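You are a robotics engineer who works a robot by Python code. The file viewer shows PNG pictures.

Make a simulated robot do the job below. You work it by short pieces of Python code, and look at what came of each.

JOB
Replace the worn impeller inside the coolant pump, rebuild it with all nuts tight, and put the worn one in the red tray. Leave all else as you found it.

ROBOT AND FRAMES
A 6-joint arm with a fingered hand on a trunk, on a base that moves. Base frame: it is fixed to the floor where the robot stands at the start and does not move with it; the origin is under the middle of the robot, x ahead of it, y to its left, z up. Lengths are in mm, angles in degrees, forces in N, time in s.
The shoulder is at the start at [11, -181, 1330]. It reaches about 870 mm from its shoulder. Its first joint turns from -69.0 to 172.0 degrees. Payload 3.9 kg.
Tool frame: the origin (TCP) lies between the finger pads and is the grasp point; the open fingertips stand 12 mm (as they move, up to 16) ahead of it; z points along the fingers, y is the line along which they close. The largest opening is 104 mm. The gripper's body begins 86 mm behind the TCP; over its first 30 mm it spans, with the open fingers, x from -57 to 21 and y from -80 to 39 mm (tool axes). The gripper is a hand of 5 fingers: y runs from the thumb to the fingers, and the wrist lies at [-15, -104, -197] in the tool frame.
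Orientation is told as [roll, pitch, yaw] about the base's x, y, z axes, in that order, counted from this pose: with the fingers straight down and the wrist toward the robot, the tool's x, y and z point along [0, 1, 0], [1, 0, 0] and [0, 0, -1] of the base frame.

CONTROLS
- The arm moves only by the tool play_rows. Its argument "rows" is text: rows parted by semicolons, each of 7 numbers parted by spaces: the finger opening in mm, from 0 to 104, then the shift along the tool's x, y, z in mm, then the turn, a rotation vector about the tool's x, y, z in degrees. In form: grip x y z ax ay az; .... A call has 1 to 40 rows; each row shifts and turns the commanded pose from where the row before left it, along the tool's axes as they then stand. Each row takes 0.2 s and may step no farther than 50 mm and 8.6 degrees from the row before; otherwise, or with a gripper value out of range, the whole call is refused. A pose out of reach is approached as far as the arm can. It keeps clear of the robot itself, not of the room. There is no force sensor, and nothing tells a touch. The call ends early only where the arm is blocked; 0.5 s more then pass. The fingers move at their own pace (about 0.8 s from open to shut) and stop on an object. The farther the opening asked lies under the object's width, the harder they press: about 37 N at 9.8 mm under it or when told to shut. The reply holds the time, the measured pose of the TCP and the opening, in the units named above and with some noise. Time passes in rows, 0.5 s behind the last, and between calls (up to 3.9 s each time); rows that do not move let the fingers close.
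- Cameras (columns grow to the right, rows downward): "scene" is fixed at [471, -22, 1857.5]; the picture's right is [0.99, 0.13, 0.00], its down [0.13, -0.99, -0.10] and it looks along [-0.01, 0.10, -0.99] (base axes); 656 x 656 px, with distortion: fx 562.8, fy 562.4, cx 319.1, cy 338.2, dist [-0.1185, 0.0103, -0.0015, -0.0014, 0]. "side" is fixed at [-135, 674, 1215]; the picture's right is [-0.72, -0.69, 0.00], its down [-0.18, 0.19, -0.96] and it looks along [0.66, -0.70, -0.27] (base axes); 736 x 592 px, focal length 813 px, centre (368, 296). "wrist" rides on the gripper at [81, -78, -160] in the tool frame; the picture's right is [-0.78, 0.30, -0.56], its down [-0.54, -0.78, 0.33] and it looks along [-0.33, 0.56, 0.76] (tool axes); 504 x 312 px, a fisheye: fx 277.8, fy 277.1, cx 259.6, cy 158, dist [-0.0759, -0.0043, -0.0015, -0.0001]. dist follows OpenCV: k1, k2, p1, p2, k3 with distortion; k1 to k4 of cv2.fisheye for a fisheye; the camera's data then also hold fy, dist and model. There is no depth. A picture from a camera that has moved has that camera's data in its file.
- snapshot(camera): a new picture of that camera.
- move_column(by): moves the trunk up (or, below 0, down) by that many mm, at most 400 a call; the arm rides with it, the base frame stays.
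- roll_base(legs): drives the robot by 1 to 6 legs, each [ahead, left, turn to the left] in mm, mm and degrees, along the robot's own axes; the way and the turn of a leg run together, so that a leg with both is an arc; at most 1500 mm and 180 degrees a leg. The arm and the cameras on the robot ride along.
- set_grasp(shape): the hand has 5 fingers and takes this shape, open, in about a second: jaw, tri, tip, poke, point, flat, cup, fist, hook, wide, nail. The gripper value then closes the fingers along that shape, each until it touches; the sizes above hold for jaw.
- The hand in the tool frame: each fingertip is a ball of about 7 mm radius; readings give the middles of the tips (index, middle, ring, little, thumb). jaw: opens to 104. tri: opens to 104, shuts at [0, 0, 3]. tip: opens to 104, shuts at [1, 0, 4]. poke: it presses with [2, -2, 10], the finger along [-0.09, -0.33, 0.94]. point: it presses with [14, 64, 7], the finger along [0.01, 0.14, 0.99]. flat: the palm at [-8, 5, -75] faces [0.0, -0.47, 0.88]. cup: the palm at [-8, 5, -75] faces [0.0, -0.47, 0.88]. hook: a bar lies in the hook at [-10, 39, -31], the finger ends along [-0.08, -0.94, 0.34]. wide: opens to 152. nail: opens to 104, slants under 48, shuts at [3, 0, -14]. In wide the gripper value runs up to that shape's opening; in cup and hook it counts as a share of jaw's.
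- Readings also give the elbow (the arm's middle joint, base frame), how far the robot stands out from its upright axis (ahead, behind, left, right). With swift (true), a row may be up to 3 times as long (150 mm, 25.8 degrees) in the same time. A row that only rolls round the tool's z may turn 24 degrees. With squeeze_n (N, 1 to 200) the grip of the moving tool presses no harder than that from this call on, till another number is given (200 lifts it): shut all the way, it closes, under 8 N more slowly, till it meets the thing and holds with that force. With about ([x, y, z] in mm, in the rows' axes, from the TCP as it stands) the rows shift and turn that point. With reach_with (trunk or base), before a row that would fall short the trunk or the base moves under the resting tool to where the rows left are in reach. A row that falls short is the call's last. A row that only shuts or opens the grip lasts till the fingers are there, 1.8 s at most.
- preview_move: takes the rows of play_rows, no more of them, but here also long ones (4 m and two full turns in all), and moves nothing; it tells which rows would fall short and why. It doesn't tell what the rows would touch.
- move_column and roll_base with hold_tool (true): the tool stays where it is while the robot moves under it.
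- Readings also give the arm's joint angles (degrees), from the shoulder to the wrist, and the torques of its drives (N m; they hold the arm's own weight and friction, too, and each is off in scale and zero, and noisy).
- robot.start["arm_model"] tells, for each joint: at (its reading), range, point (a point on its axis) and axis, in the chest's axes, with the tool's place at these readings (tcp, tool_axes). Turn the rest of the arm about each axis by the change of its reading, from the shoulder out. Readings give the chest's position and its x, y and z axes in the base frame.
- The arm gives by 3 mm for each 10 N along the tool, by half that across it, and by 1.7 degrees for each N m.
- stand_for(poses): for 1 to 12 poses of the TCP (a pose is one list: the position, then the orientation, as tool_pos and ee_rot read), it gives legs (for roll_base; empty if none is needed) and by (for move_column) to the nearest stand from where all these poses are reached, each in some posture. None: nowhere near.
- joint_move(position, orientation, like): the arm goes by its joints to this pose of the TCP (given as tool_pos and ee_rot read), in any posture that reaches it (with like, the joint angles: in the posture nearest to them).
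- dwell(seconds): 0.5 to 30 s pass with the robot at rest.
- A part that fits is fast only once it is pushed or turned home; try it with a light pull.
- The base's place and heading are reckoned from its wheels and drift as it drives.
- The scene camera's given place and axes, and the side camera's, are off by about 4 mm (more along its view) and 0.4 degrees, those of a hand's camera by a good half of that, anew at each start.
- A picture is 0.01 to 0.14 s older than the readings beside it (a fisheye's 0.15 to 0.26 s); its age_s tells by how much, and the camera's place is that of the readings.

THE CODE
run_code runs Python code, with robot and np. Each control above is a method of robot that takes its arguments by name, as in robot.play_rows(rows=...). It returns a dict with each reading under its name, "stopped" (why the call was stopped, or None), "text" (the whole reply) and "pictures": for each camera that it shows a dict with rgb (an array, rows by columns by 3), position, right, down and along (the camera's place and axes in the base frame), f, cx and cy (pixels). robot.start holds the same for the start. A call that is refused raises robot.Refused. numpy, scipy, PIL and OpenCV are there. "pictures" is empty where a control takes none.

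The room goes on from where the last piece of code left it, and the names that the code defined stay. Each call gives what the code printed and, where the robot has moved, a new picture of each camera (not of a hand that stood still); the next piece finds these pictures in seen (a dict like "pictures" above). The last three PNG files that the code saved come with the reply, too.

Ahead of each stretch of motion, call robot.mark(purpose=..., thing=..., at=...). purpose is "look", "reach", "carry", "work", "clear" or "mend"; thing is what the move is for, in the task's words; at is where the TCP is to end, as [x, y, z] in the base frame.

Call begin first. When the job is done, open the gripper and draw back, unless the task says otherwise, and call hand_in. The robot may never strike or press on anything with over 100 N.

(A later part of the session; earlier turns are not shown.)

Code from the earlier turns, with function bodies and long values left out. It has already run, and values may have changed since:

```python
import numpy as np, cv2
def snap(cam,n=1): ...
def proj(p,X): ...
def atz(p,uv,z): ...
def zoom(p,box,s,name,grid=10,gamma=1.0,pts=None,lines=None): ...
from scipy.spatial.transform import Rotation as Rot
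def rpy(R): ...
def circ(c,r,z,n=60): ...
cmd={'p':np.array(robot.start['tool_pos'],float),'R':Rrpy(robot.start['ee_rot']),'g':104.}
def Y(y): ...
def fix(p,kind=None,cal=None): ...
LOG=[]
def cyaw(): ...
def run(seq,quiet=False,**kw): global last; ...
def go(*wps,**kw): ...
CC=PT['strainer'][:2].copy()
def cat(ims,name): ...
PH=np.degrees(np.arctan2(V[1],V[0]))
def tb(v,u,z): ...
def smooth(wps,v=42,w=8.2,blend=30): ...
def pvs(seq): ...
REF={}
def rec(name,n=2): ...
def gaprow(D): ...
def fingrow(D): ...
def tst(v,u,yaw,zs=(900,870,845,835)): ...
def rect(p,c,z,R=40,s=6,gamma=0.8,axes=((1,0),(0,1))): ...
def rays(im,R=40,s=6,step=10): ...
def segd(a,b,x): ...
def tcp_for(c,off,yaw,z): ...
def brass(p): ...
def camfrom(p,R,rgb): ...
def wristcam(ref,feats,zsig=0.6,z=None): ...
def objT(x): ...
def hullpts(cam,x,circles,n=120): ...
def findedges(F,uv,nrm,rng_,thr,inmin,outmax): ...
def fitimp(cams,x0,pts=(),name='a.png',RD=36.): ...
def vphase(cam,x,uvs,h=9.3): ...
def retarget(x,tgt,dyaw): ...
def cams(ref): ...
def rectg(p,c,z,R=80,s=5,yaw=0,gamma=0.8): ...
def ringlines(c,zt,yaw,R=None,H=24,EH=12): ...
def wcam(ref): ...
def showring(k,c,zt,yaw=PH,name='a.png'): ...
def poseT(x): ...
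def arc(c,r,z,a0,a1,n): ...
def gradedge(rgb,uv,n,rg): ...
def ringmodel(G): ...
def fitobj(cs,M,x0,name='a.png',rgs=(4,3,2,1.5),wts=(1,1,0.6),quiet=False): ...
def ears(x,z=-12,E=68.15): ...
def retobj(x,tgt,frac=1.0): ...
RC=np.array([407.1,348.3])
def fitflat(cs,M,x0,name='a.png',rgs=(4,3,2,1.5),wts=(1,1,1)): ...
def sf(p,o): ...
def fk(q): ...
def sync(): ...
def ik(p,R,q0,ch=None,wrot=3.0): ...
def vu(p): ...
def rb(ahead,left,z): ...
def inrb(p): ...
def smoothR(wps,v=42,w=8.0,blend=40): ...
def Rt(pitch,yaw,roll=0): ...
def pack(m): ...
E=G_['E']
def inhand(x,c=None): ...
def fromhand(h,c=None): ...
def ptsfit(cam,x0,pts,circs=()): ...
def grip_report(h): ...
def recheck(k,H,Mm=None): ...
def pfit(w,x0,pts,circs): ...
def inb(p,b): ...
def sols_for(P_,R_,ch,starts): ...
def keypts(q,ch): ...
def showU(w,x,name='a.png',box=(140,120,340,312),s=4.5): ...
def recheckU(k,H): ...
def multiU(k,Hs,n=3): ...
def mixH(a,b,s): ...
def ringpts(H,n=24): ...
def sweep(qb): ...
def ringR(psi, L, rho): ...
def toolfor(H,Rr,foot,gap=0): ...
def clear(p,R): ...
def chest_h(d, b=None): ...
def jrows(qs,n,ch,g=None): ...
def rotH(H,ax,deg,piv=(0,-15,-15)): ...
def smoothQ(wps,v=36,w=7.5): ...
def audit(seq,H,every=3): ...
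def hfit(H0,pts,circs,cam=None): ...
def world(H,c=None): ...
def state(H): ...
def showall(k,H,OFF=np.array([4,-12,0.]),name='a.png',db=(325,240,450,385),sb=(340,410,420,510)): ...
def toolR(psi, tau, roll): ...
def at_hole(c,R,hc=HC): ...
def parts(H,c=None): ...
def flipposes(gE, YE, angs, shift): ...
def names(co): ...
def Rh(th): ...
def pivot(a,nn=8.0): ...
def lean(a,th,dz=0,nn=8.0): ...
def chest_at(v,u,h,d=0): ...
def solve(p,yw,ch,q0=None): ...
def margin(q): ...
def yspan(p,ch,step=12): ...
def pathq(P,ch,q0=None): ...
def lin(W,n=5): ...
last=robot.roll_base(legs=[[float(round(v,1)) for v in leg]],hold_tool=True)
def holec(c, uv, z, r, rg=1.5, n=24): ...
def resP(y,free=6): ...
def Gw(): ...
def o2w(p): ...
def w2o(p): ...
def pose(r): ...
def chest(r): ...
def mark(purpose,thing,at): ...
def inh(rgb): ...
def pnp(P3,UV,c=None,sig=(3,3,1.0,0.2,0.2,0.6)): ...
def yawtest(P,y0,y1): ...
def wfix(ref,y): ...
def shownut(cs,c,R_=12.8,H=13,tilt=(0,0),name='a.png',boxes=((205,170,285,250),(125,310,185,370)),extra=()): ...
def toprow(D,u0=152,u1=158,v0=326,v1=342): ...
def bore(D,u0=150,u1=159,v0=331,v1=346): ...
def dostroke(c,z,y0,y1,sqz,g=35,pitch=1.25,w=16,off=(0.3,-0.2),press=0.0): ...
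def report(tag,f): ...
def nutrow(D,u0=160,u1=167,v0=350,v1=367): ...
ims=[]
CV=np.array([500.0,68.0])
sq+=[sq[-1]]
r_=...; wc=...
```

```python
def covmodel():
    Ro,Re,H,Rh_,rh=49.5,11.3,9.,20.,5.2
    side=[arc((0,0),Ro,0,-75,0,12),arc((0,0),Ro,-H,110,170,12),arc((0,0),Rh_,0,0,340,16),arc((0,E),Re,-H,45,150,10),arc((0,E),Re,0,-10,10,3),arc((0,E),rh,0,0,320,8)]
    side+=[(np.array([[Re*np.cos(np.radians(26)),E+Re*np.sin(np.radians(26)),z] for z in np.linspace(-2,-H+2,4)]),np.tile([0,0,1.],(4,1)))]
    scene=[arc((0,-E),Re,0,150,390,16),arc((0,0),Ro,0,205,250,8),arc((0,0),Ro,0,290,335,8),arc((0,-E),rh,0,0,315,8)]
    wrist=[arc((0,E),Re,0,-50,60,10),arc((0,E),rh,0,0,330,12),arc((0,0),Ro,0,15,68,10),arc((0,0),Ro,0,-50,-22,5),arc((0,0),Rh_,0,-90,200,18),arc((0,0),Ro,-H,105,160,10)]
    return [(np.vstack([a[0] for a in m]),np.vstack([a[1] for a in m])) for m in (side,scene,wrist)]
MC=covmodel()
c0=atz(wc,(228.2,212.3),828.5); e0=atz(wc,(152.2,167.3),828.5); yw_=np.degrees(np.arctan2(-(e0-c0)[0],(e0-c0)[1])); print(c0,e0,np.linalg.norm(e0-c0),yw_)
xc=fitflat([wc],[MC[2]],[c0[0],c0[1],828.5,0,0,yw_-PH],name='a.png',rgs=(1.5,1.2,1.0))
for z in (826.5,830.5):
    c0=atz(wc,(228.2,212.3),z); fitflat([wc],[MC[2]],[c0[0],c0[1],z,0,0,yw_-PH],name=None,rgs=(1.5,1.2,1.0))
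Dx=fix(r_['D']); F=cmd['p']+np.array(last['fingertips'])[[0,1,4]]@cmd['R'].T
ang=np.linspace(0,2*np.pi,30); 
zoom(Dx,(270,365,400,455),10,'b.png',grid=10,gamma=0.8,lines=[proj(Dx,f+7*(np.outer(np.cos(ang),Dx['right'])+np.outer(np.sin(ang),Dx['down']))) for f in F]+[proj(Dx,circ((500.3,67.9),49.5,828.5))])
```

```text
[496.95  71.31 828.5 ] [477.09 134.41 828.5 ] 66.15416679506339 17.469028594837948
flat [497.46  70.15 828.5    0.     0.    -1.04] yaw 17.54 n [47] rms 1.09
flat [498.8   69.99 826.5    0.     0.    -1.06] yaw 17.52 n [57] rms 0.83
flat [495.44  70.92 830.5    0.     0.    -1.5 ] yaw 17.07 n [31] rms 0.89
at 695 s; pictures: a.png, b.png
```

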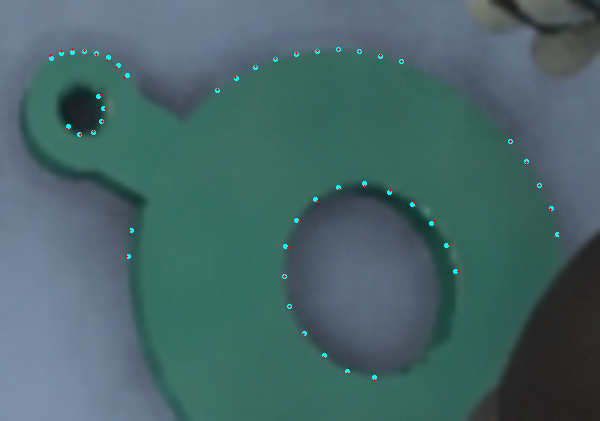

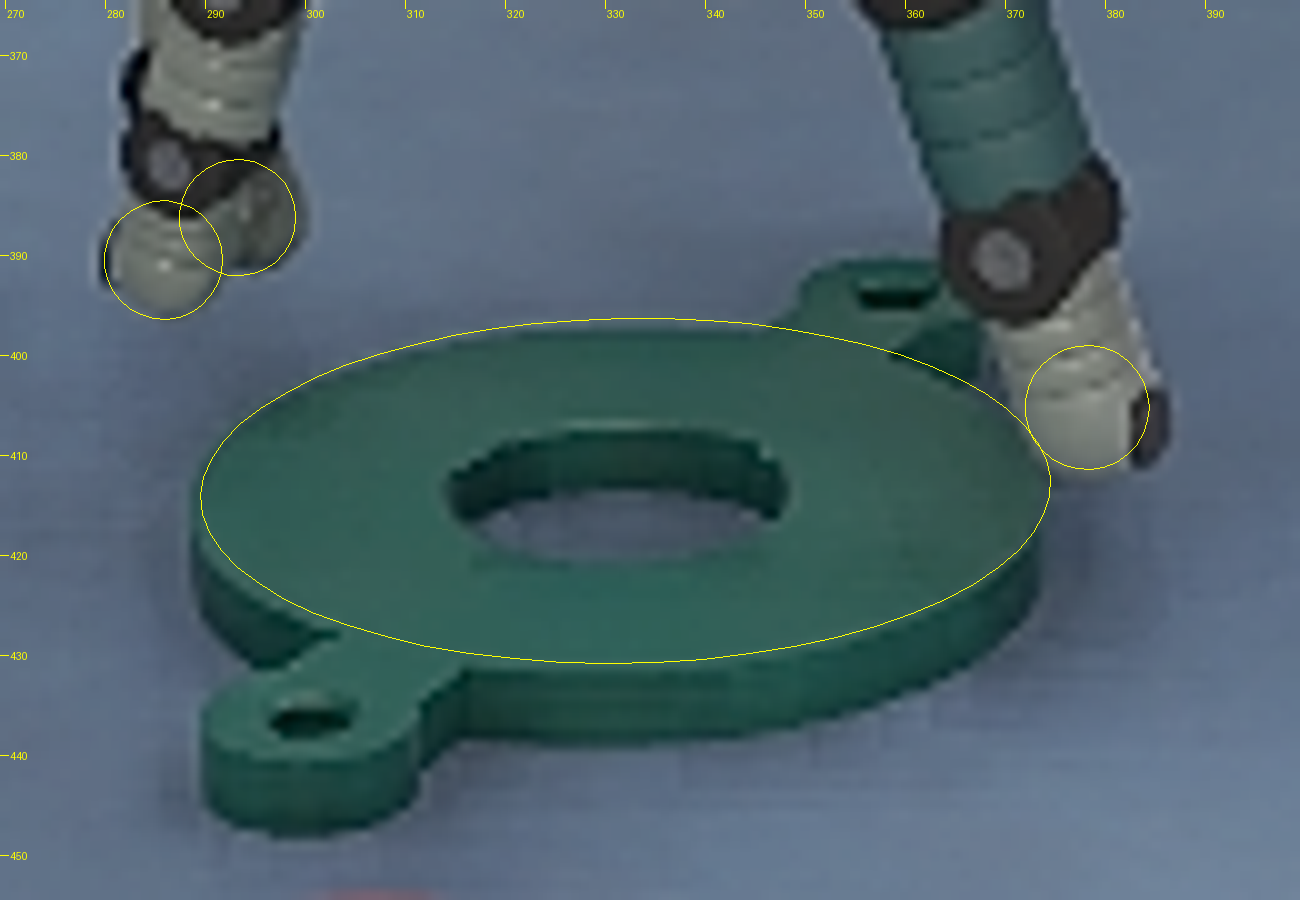

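```python
RCv=Rot.from_rotvec(np.radians(-0.6)*Y(17.3)[:,0]).as_matrix()@Y(17.3)
gC=np.array([499.0,69.8,829.3]); mark('reach','cover',gC)
go(([gC[0],gC[1],839],RCv,104,7),(gC,RCv,104,3.5),(None,)); print(last['fingertips'],last['joint torques'])
r_=rec('covb_down',2)
cat([zoom(r_['D'],(270,385,400,455),8,None,grid=10,gamma=0.8),zoom(r_['W'],(130,120,320,312),4,None,grid=10)],'a.png')
```

```text
t 696.1 pos [498.2   67.46 830.3 ] err [-0.8  -2.34  1.  ] rot [0.1, -0.8, 16.9] rerr [ 0.15 -0.16 -0.85] w 102.5 chestz 1350.8 stop None
[[8.9, 58.0, 3.4], [-9.0, 59.1, 4.6], [-25.3, -6.9, -55.1], [-36.1, -7.7, -61.4], [0.0, -60.0, 2.0]] [6.08, 13.94, 0.07, 4.68, -0.83, 0.59, 0.09]
at 696 s; pictures: scene, wrist, side, a.png
```

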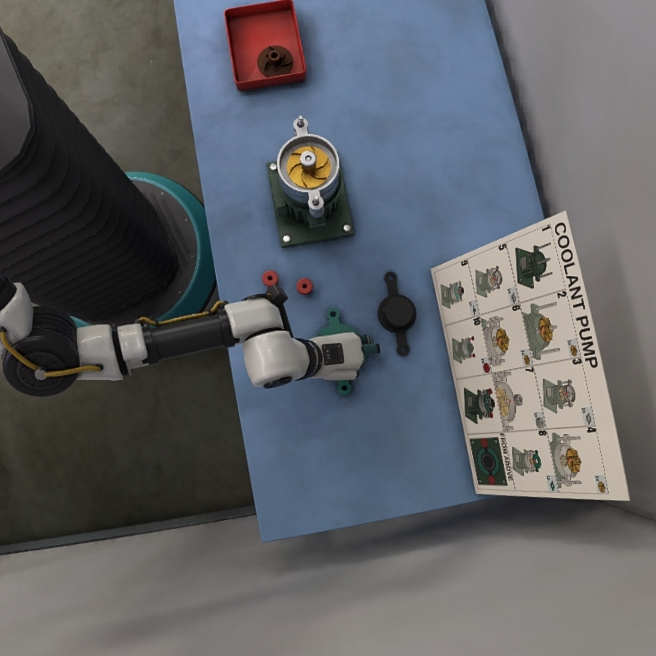

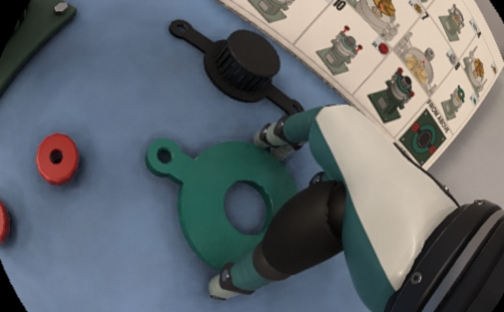

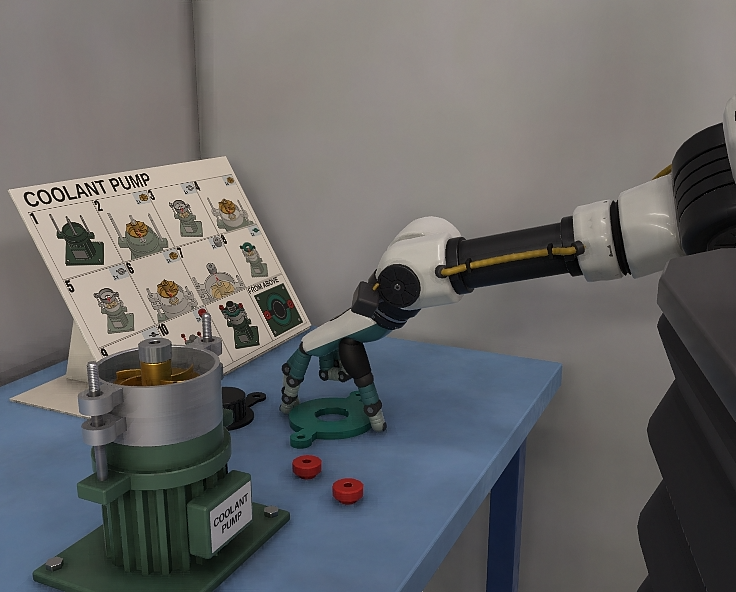

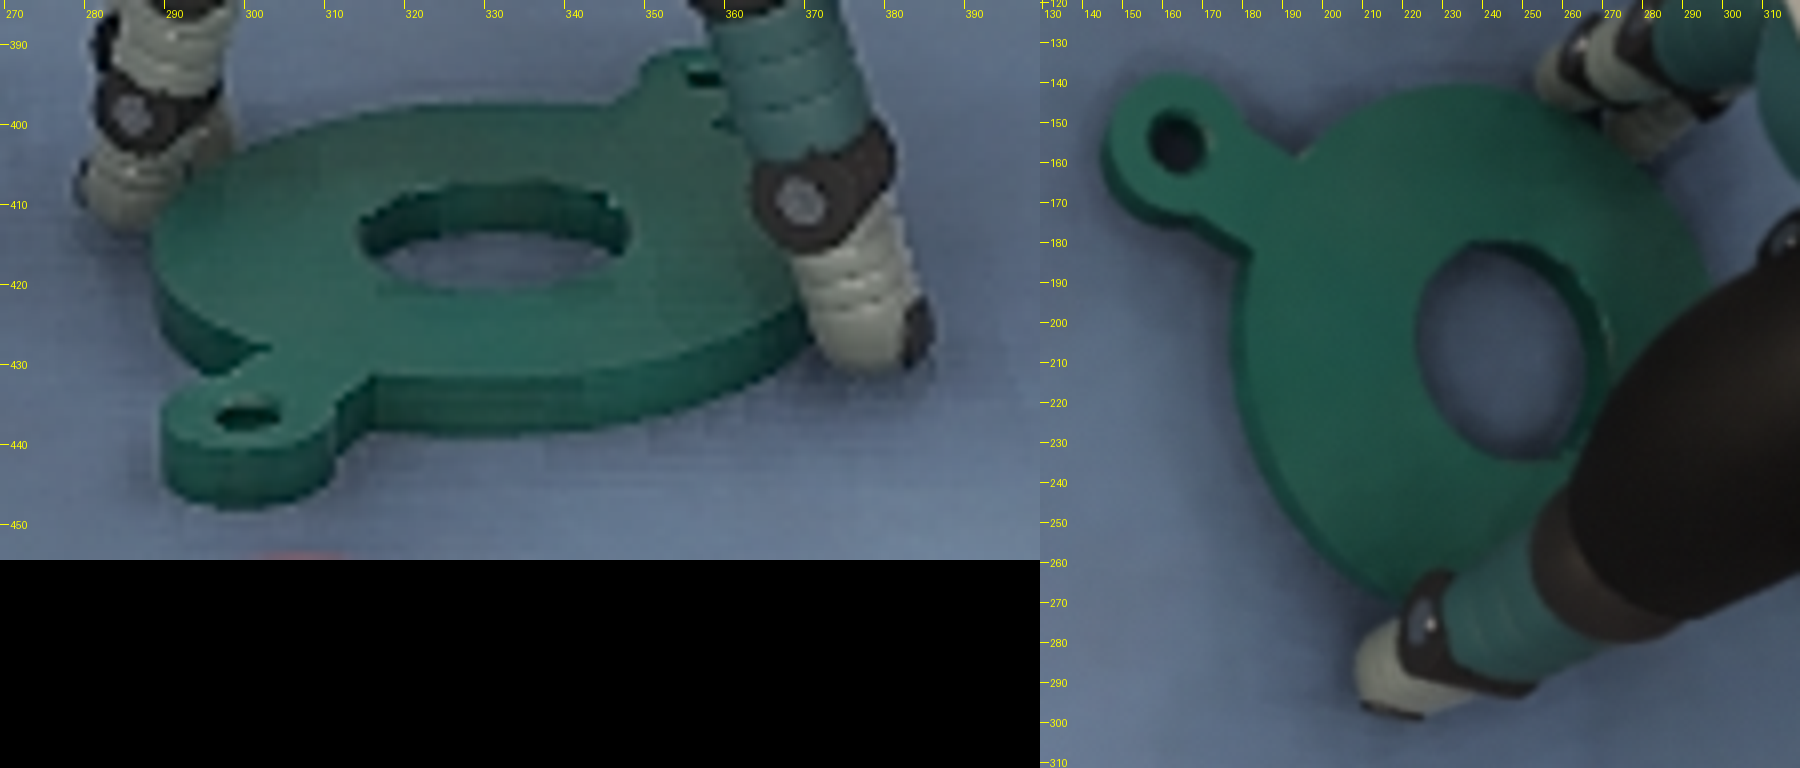

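```python
go((cmd['p']+[0,0,-1.5],None,104),(None,),(None,None,80),squeeze_n=25); print(last['fingertips'],last['joint torques'])
r_=rec('covb_grip',2)
mark('carry','cover',[*RC,1020])
go((cmd['p']+[0,0,7],None,None,2.4),(cmd['p']+[0,0,22],None,None,7.5),(None,)); print(last['fingertips'],last['joint torques'])
r_=rec('covb_lift',2)
cat([zoom(REF[k]['W'],(140,120,310,300),3.6,None,grid=10) for k in ('covb_grip','covb_lift','cov_hover2')],'a.png')
zoom(r_['D'],(270,365,400,445),10,'b.png',grid=10,gamma=0.8)
```

```text
t 697.2 pos [498.2   67.56 831.1 ] err [-0.8  -2.24  3.3 ] rot [0.1, -1.1, 17.0] rerr [ 0.24 -0.45 -0.75] w 90.6 chestz 1350.8 stop None
[[8.6, 53.2, 4.0], [-9.1, 53.6, 3.3], [-24.8, -6.8, -56.6], [-36.1, -7.7, -61.4], [0.3, -54.9, 3.9]] [5.35, 12.22, 0.31, 3.46, -0.55, 0.12, 0.0]
t 698.7 pos [496.6   67.58 850.4 ] err [-2.4  -2.22  0.6 ] rot [0.0, -0.7, 17.0] rerr [ 0.03 -0.1  -0.75] w 90.7 chestz 1350.4 stop None
[[10.2, 52.2, 4.4], [-9.3, 54.0, 4.1], [-25.3, -4.8, -64.6], [-36.5, -6.2, -70.5], [0.4, -53.5, 2.7]] [8.13, 14.57, 0.34, 4.88, -0.9, 0.9, -0.01]
at 699 s; pictures: scene, wrist, side, a.png, b.png
```

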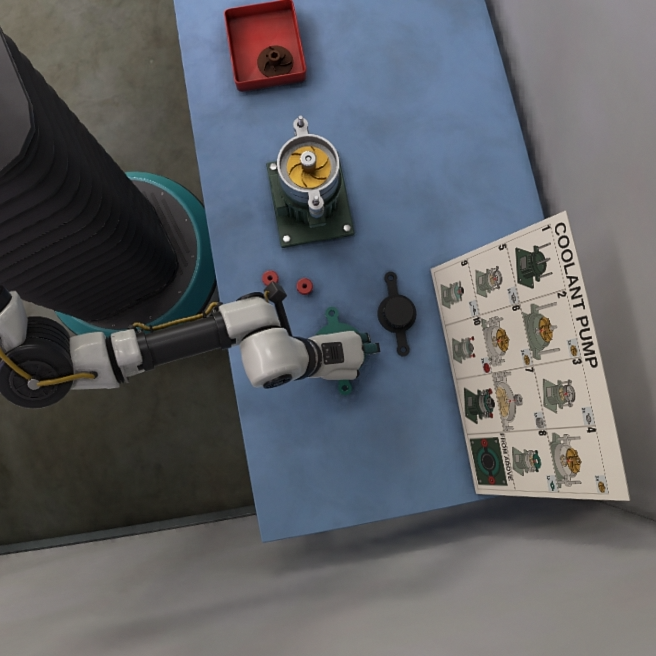

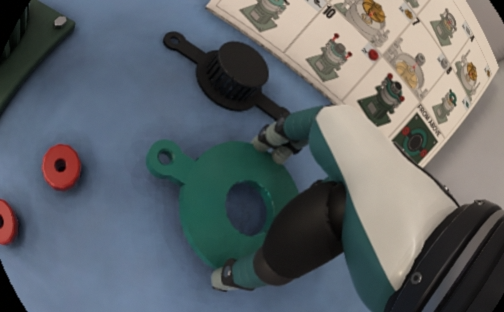

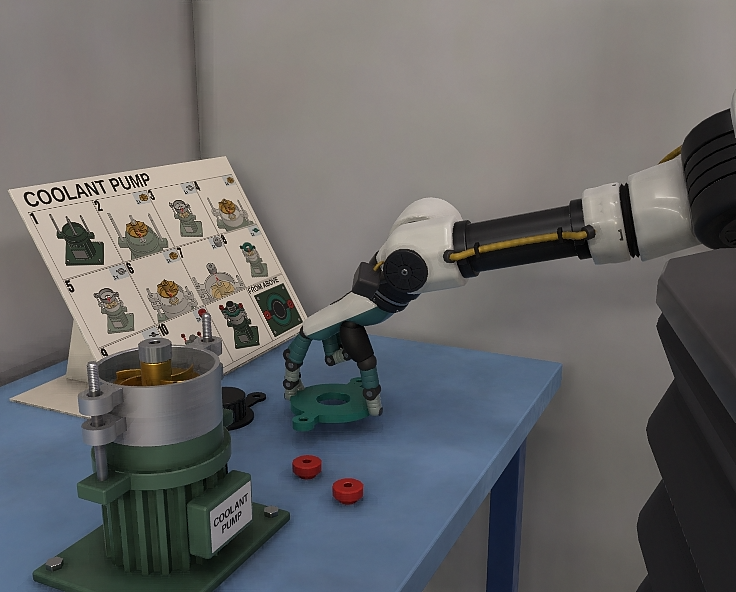

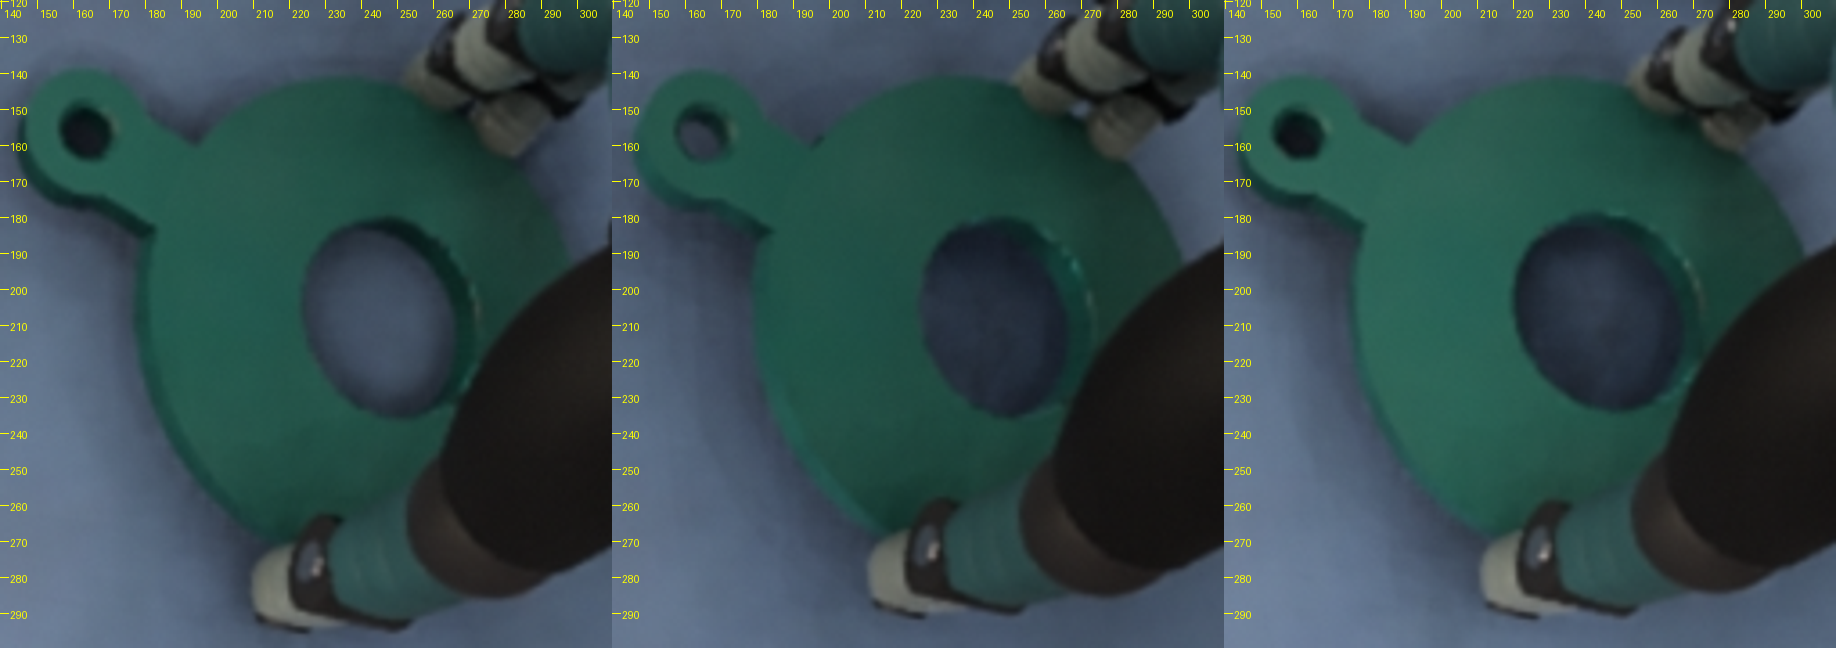

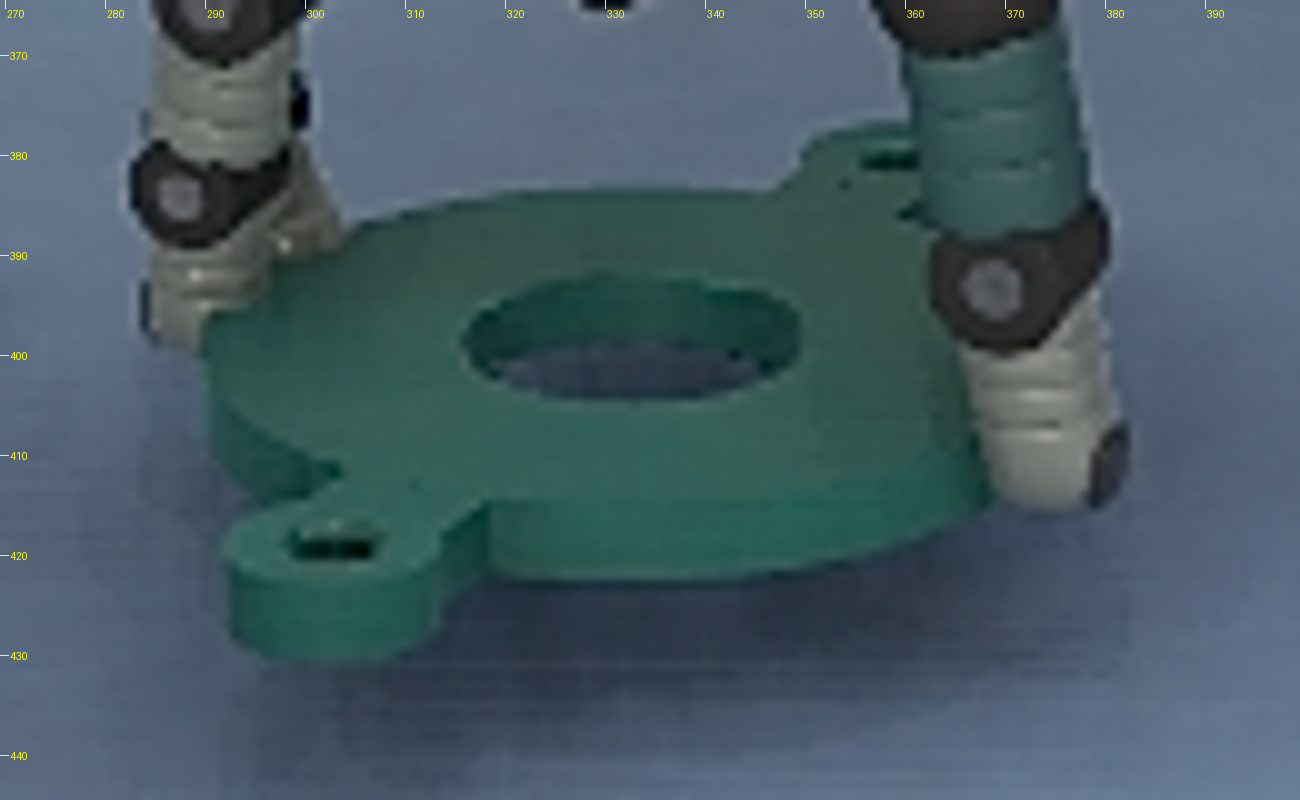

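```python
def tipdepth(ref,x):
    h=inhand(x,ref['cmd']); F=np.array(ref['r']['fingertips'])[[0,1,4]]; L=(F-h[0])@h[1]
    print('in tool',np.round(h[0],1),'axis',np.round(h[1][:,2],3),'r',np.round(np.hypot(L[:,0],L[:,1]),1),'depth',np.round(L[:,2],1)); return h
def fitW(ref,x0,name=None):
    cs=cams(ref); return fitobj([cs[0],cs[2]],[MC[0],MC[2]],x0,name=name,rgs=(3,2,1.5,1.2),wts=(1,1))
xl=fitW(REF['covb_lift'],[498.5,69,847,0,0,-1],'a.png'); HC=tipdepth(REF['covb_lift'],xl)
xo=fitW(REF['cov_hover2'],[500,69,841,-2,0,-1],'b.png'); tipdepth(REF['cov_hover2'],xo)
w0=snap('wrist',3); 
d=w0['rgb'].astype(float)-REF['covb_lift']['W']['rgb']; print(np.abs(d[130:280,140:300]).mean())
```

```text
fit [500.31  69.14 847.09   1.56  -1.37   0.05] n [56, 56] rms 0.96 sd [0.15 0.11 0.16 0.17 0.25 0.17]
in tool [-1.   1.   2.7] axis [-0.03 -0.01 -1.  ] r [52.4 53.6 54.5] depth [-2.7 -1.8  0.7]
fit [500.45  70.33 841.32  -6.5   -0.4   -0.85] n [50, 54] rms 0.92 sd [0.13 0.1  0.17 0.25 0.26 0.18]
in tool [ 1.9 -0.   0.7] axis [ 0.11 -0.01 -0.99] r [54.1 53.6 53.7] depth [-2.4 -4.6 -2. ]
3.1932222222222224
at 699 s; pictures: a.png, b.png
```

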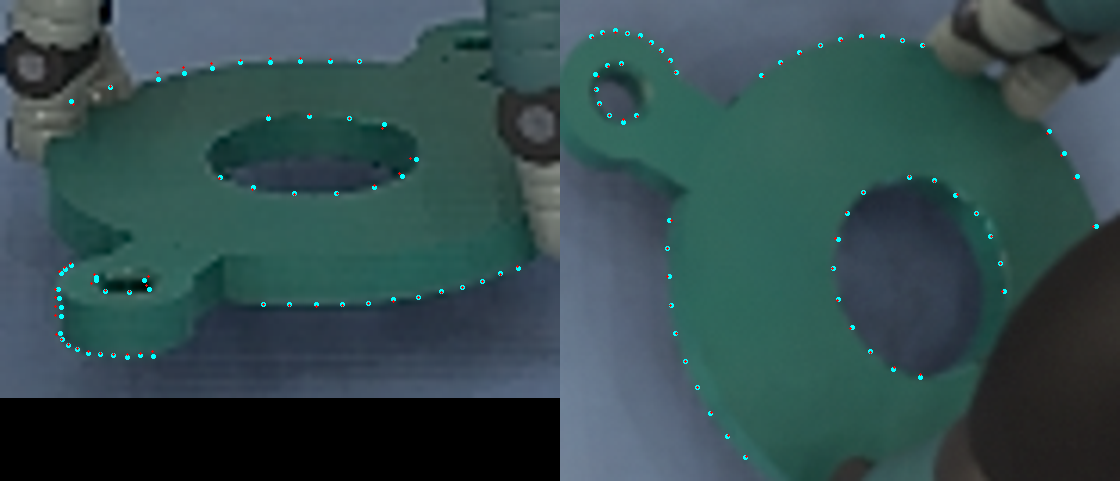

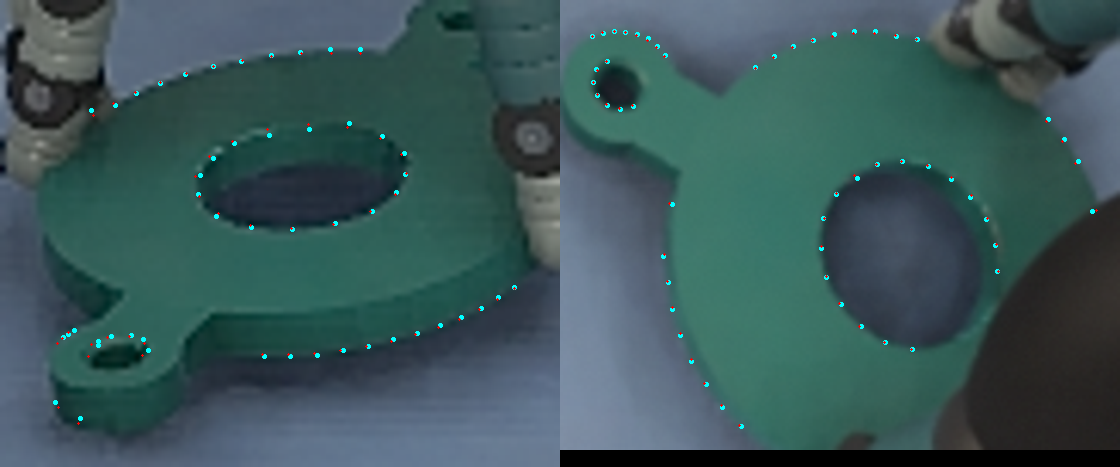

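```python
mark('mend','cover',[499,69.8,828.5])
go(([499.0,69.8,836],None,None,7),([499.0,69.8,832.3],None,None,2),squeeze_n=25); print(last['fingertips'],last['joint torques'])
go((None,),([499.0,69.8,828.2],None,None,1.4),(None,),squeeze_n=3); print(last['fingertips'],last['joint torques'])
go((None,),(None,),(None,),squeeze_n=25); print(last['fingertips'],last['joint torques'])
r_=rec('covb_grip2',2)
xg=fitW(r_,[500,69,828.5,0,0,0],'a.png'); tipdepth(r_,xg)
cat([zoom(REF[k]['D'],(270,385,400,455),7,None,grid=10,gamma=0.8) for k in ('covb_grip2','cov_set')],'b.png')
```

```text
t 699.9 pos [497.5   66.97 832.2 ] err [-1.5  -2.83 -0.1 ] rot [0.0, -0.6, 17.0] rerr [ 0.    0.   -0.75] w 90.6 chestz 1350.4 stop None
[[10.2, 52.2, 4.4], [-9.3, 54.0, 4.1], [-26.1, -4.0, -66.1], [-37.4, -4.1, -69.4], [0.4, -53.5, 2.7]] [8.08, 14.14, 0.0, 5.21, -0.86, 0.95, 0.06]
t 701.4 pos [497.11  68.67 829.9 ] err [-1.89 -1.13  1.7 ] rot [0.0, -1.1, 17.0] rerr [ 0.15 -0.48 -0.75] w 89.3 chestz 1350.5 stop None
[[9.9, 53.1, 4.3], [-9.3, 54.0, 4.1], [-24.9, -4.9, -63.3], [-35.7, -5.8, -68.1], [0.0, -56.0, 2.7]] [5.87, 12.99, 0.36, 4.4, -0.7, 0.54, 0.11]
t 702.3 pos [497.62  69.17 830.  ] err [-1.38 -0.63  1.8 ] rot [0.0, -0.9, 17.0] rerr [ 0.09 -0.29 -0.75] w 90.4 chestz 1350.5 stop None
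[[8.6, 51.8, 3.7], [-9.6, 53.1, 3.6], [-24.9, -4.8, -65.5], [-36.8, -5.5, -70.5], [-0.3, -54.0, 2.9]] [5.9, 12.79, 0.43, 3.77, -0.57, 0.12, 0.06]
fit [498.77  68.9  828.5   -0.09   0.17   0.06] n [62, 59] rms 1.0 sd [0.13 0.09 0.15 0.17 0.23 0.16]
in tool [-0.8 -0.5 -0.3] axis [ 0.    0.01 -1.  ] r [53.2 54.3 53.5] depth [-3.3 -3.2 -3.9]
at 702 s; pictures: scene, wrist, side, a.png, b.png
```

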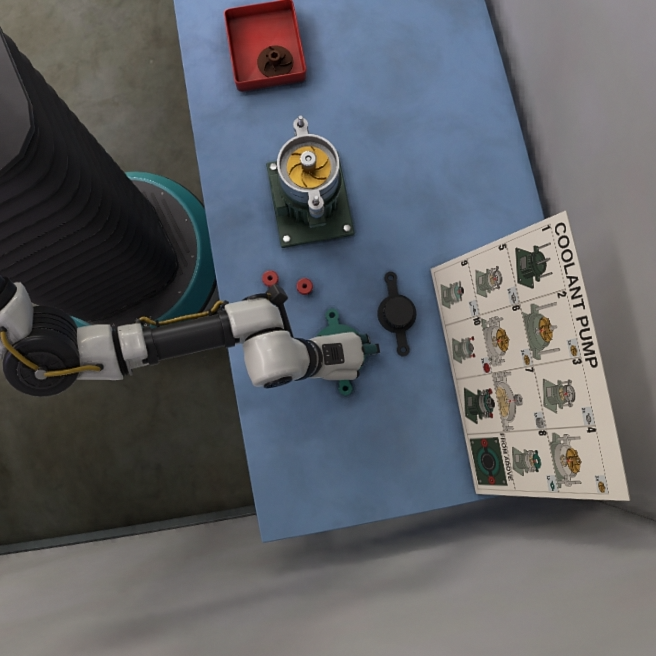

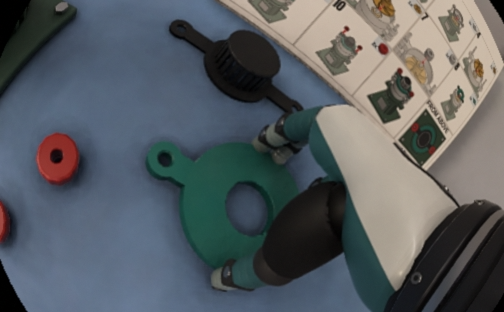

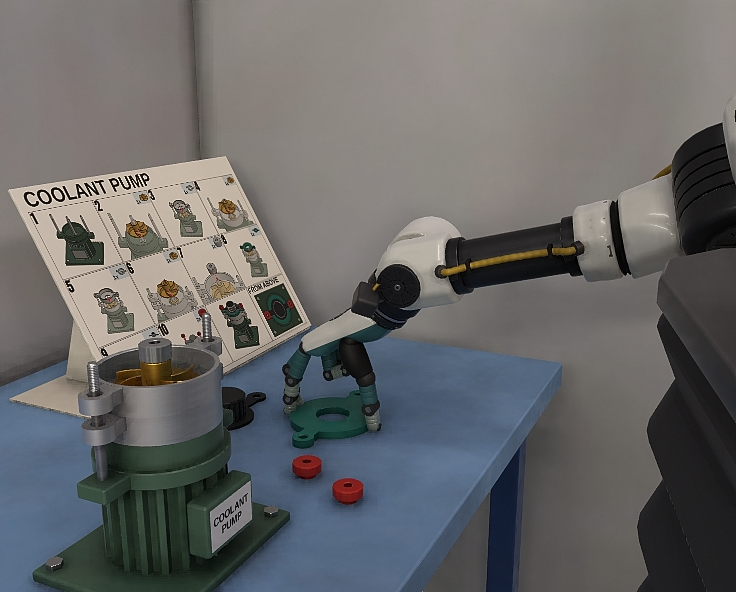

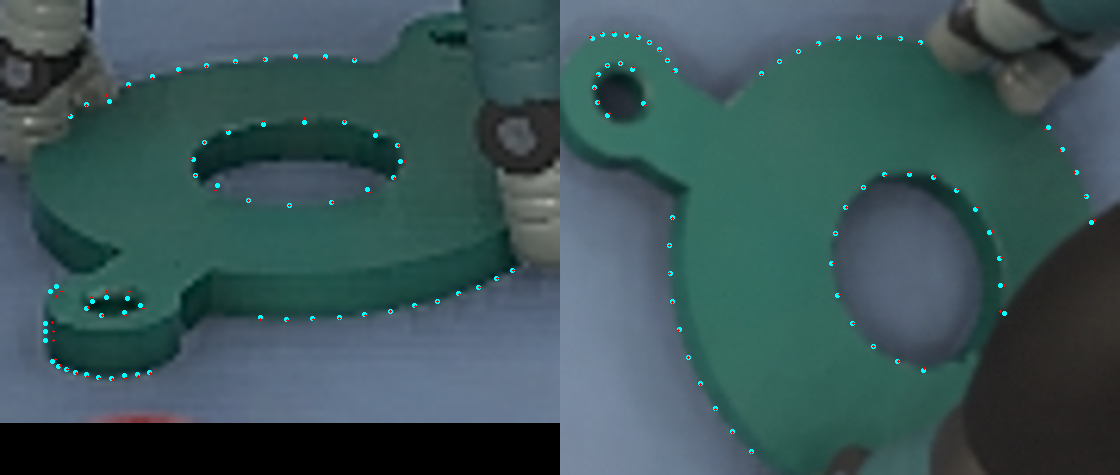

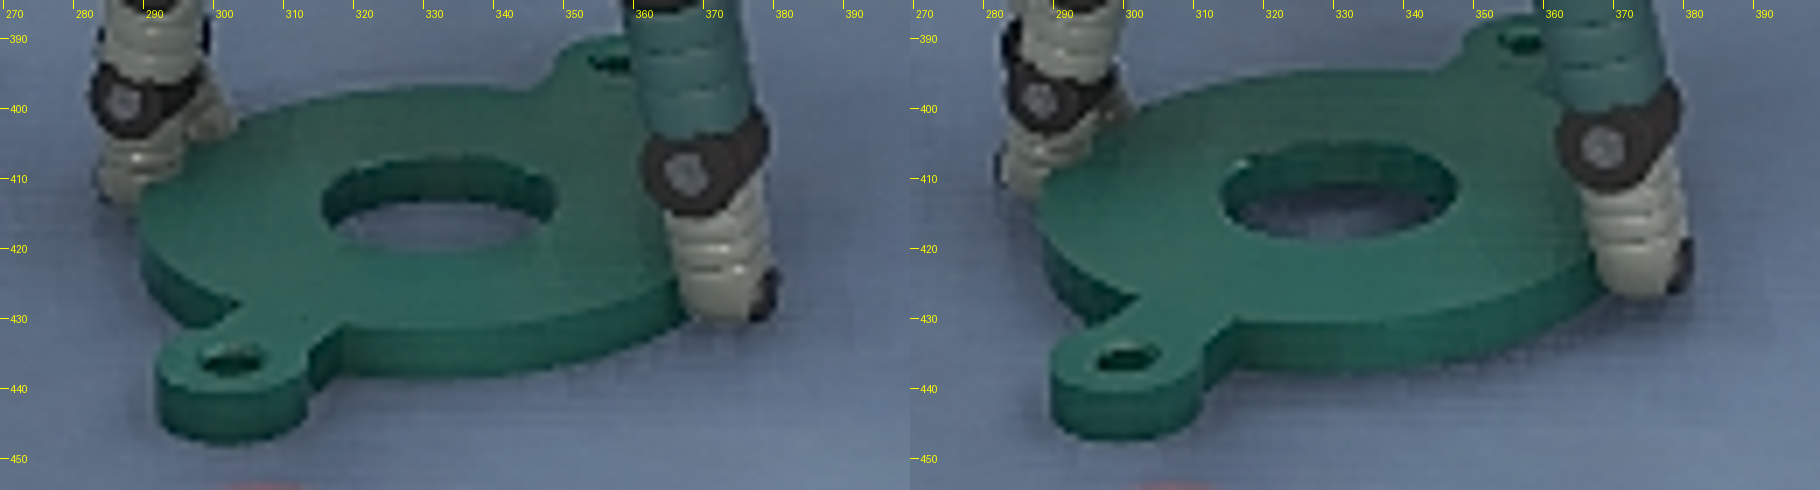

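```python
mark('carry','cover',[*RC,1022])
go((cmd['p']+[0,0,6],None,None,2),(cmd['p']+[0,0,22],None,None,6),(None,)); print(last['fingertips'],last['joint torques'])
r_=rec('covb_lift2',3)
xl=fitW(r_,[498.5,69,848.5,0,0,0],'a.png'); HC=tipdepth(r_,xl)
cat([zoom(REF[k]['W'],(140,120,310,300),3.6,None,grid=10) for k in ('covb_grip2','covb_lift2','covb_lift')],'c.png')
cat([zoom(REF[k]['D'],(270,365,400,445),7,None,grid=10,gamma=0.8) for k in ('covb_lift2','covb_lift')],'b.png')
```

```text
t 703.9 pos [498.31  68.26 850.  ] err [-0.69 -1.54 -0.2 ] rot [0.1, -0.6, 16.9] rerr [ 0.1   0.03 -0.85] w 90.3 chestz 1351.5 stop None
[[8.6, 51.8, 3.7], [-9.1, 52.3, 4.4], [-24.3, -4.2, -64.4], [-36.8, -5.5, -70.5], [-0.3, -54.0, 2.9]] [7.84, 14.62, 0.05, 5.07, -0.91, 0.84, 0.05]
fit [500.08  68.67 847.05   0.51  -1.3    0.46] n [57, 54] rms 0.95 sd [0.15 0.11 0.16 0.17 0.26 0.17]
in tool [-1.4  0.7  3.2] axis [-0.01 -0.01 -1.  ] r [52.1 52.2 54.7] depth [-1.2 -1.8  0.9]
at 704 s; pictures: scene, wrist, side, a.png, c.png, b.png
```

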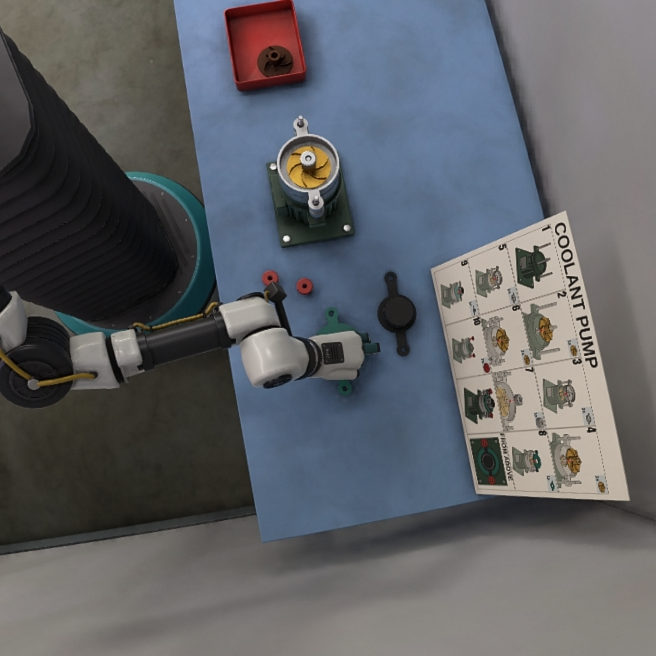

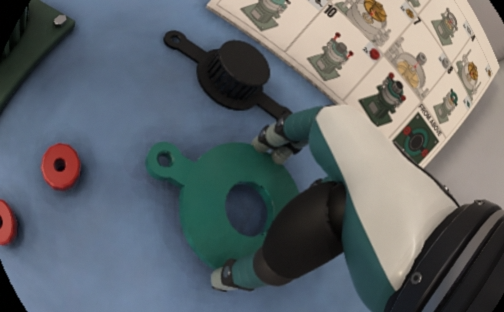

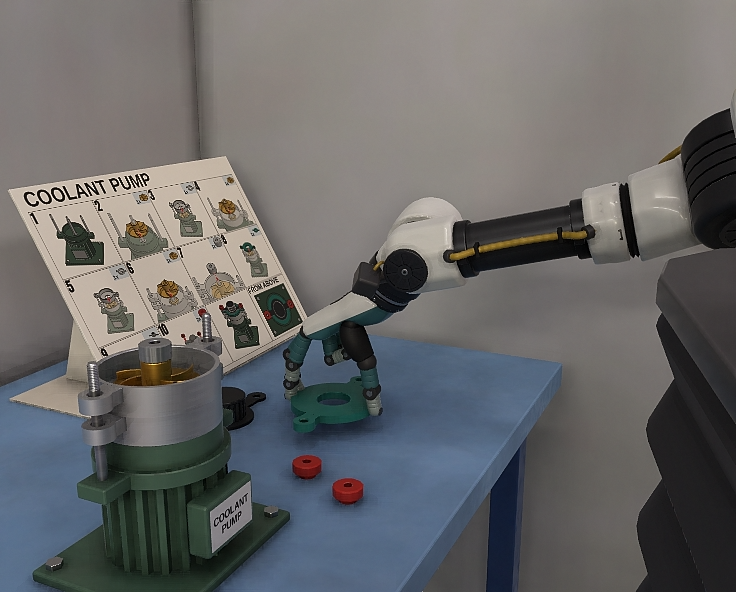

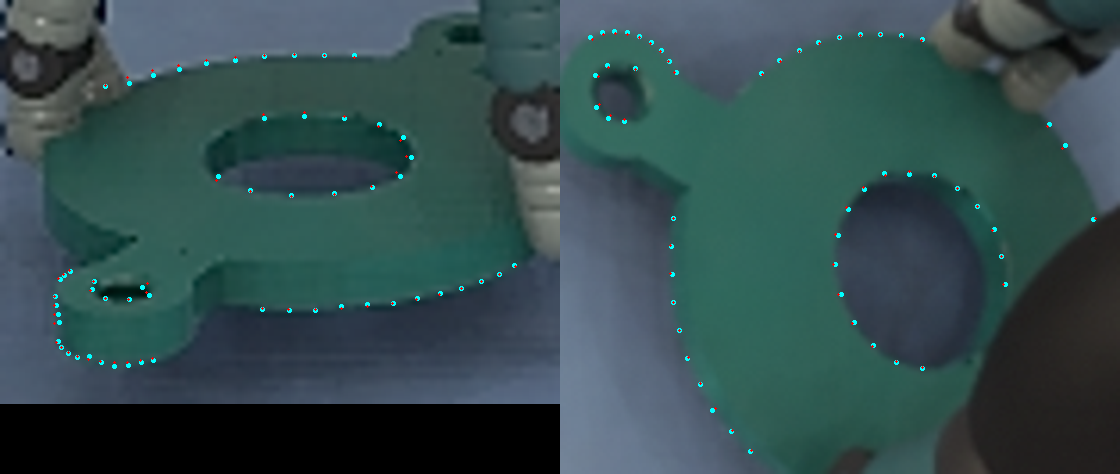

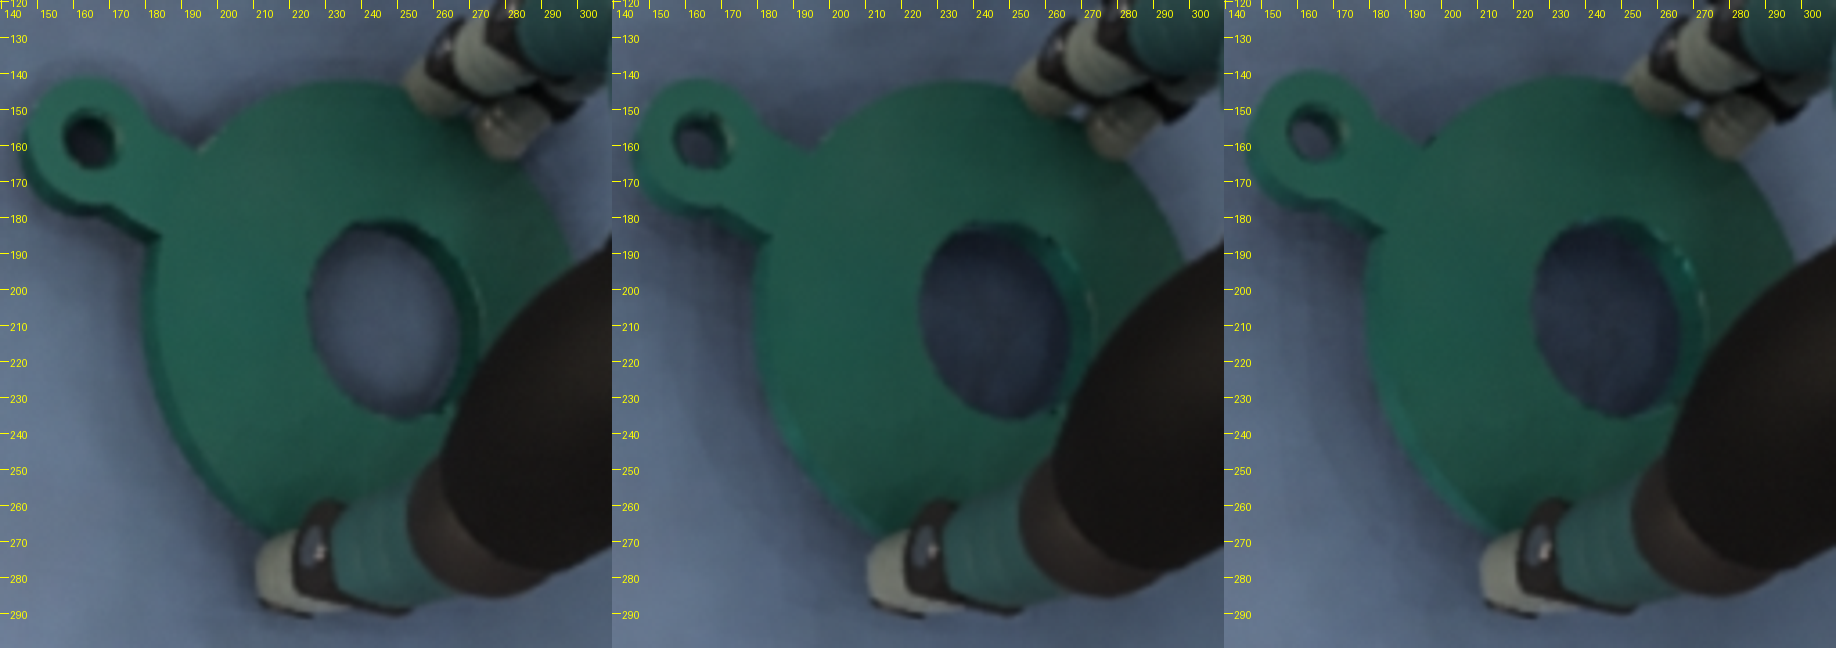

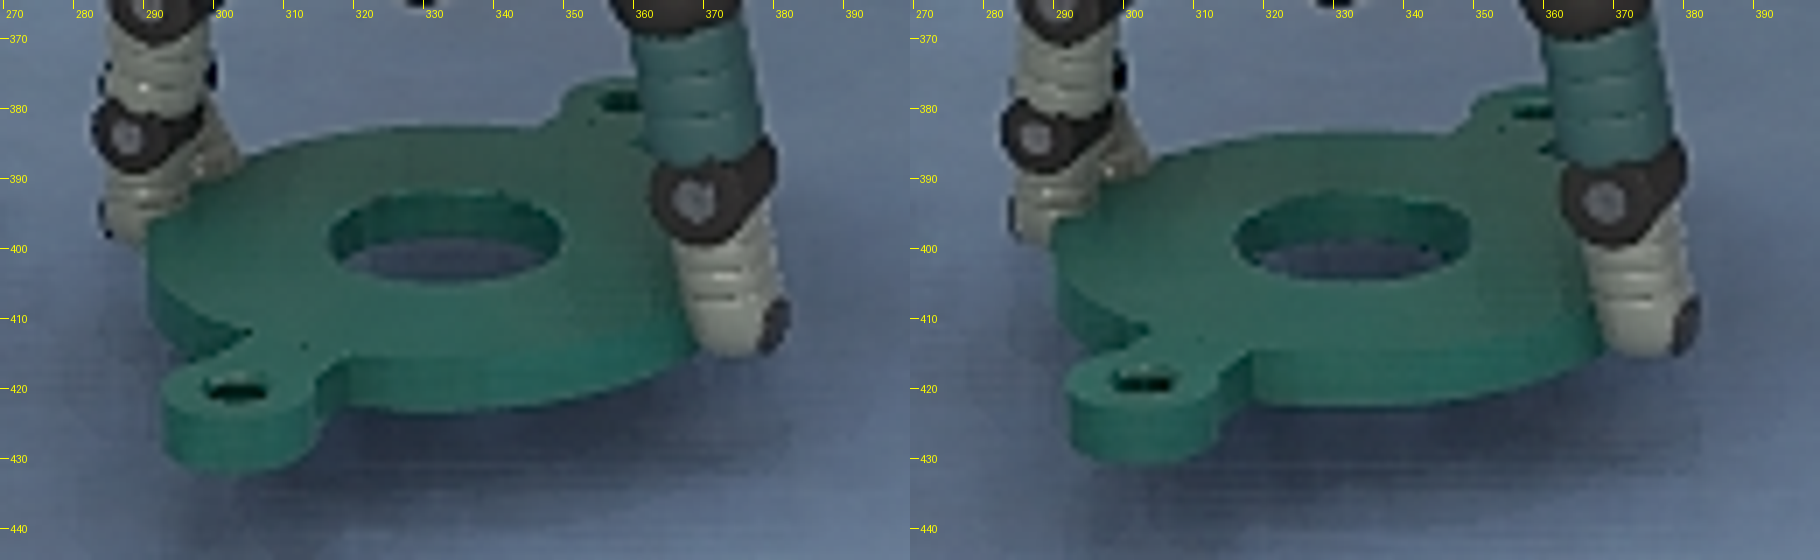

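```python
def inhC(rgb):
    c=camfrom(np.zeros(3),Y(0),rgb); return np.r_[holec(c,(164,159),-1.5,5.2)[0][:2],holec(c,(249,208),-1.5,20)[0][:2]]
h0=inhC(REF['covb_lift2']['W']['rgb']); print(inhC(REF['covb_grip2']['W']['rgb']),h0)
def smoothT(wps,**kw):
    # level path as smooth() makes it, keeping the hand's present small tilt
    T=Y(cyaw()).T@cmd['R']; return [(p,R@T,g) for p,R,g in smooth(wps,**kw)]
run(smoothT([(tb(8,278,905),17.6)],v=14)); h1=inhC(snap('wrist',2)['rgb']); print(h1,last['fingertips'])
if np.abs(h1-h0).max()<0.9 and last['width']>88:
    s2=smoothT([(tb(22,215,1005),18),(tb(18,155,1040),18.2),((*CC,1040),18.2),((*CC,1029),18.2)],v=19,w=3,blend=35)
    run(s2+[s2[-1]]); r_=rec('covb_over',3); print(inhC(r_['W']['rgb']),last['fingertips'])
    x=fitobj(cams(r_),MC,[*CC,1027,0,0,0],rgs=(4,3,2,1.5)); ears(x,-9)
```

```text
[-2.64 66.61  0.1  -1.13] [-2.82 67.29 -0.08 -1.23]
t 705.4 pos [500.95  86.84 905.1 ] err [-2.27 -0.37  0.1 ] rot [0.1, -0.7, 17.5] rerr [ 0.13 -0.07 -0.55] w 90.5 chestz 1351.5 stop None
[-2.92 67.26  0.01 -1.79] [[8.6, 51.8, 3.7], [-9.1, 52.3, 4.4], [-24.3, -4.2, -64.4], [-36.8, -5.5, -70.5], [-0.3, -53.3, 3.4]]
t 710.0 pos [ 407.9   348.18 1029.1 ] err [ 0.81 -0.    0.1 ] rot [0.2, -0.6, 18.0] rerr [ 0.19  0.06 -0.65] w 91.1 chestz 1349.8 stop None
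[-2.65 66.67 -0.32 -0.91] [[8.6, 51.8, 3.7], [-9.1, 52.3, 4.4], [-24.3, -4.2, -64.4], [-36.8, -5.5, -70.5], [-0.3, -53.3, 3.4]]
fit [ 408.8   346.99 1025.31    1.03   -0.03    0.92] n [60, 27, 53] rms 1.19 sd [0.18 0.13 0.1  0.11 0.18 0.18]
ear-stud (V,U,z): L [-0.03  1.7   5.83] R [2.26 1.7  3.58]
at 710 s; pictures: scene, wrist, side, a.png
```

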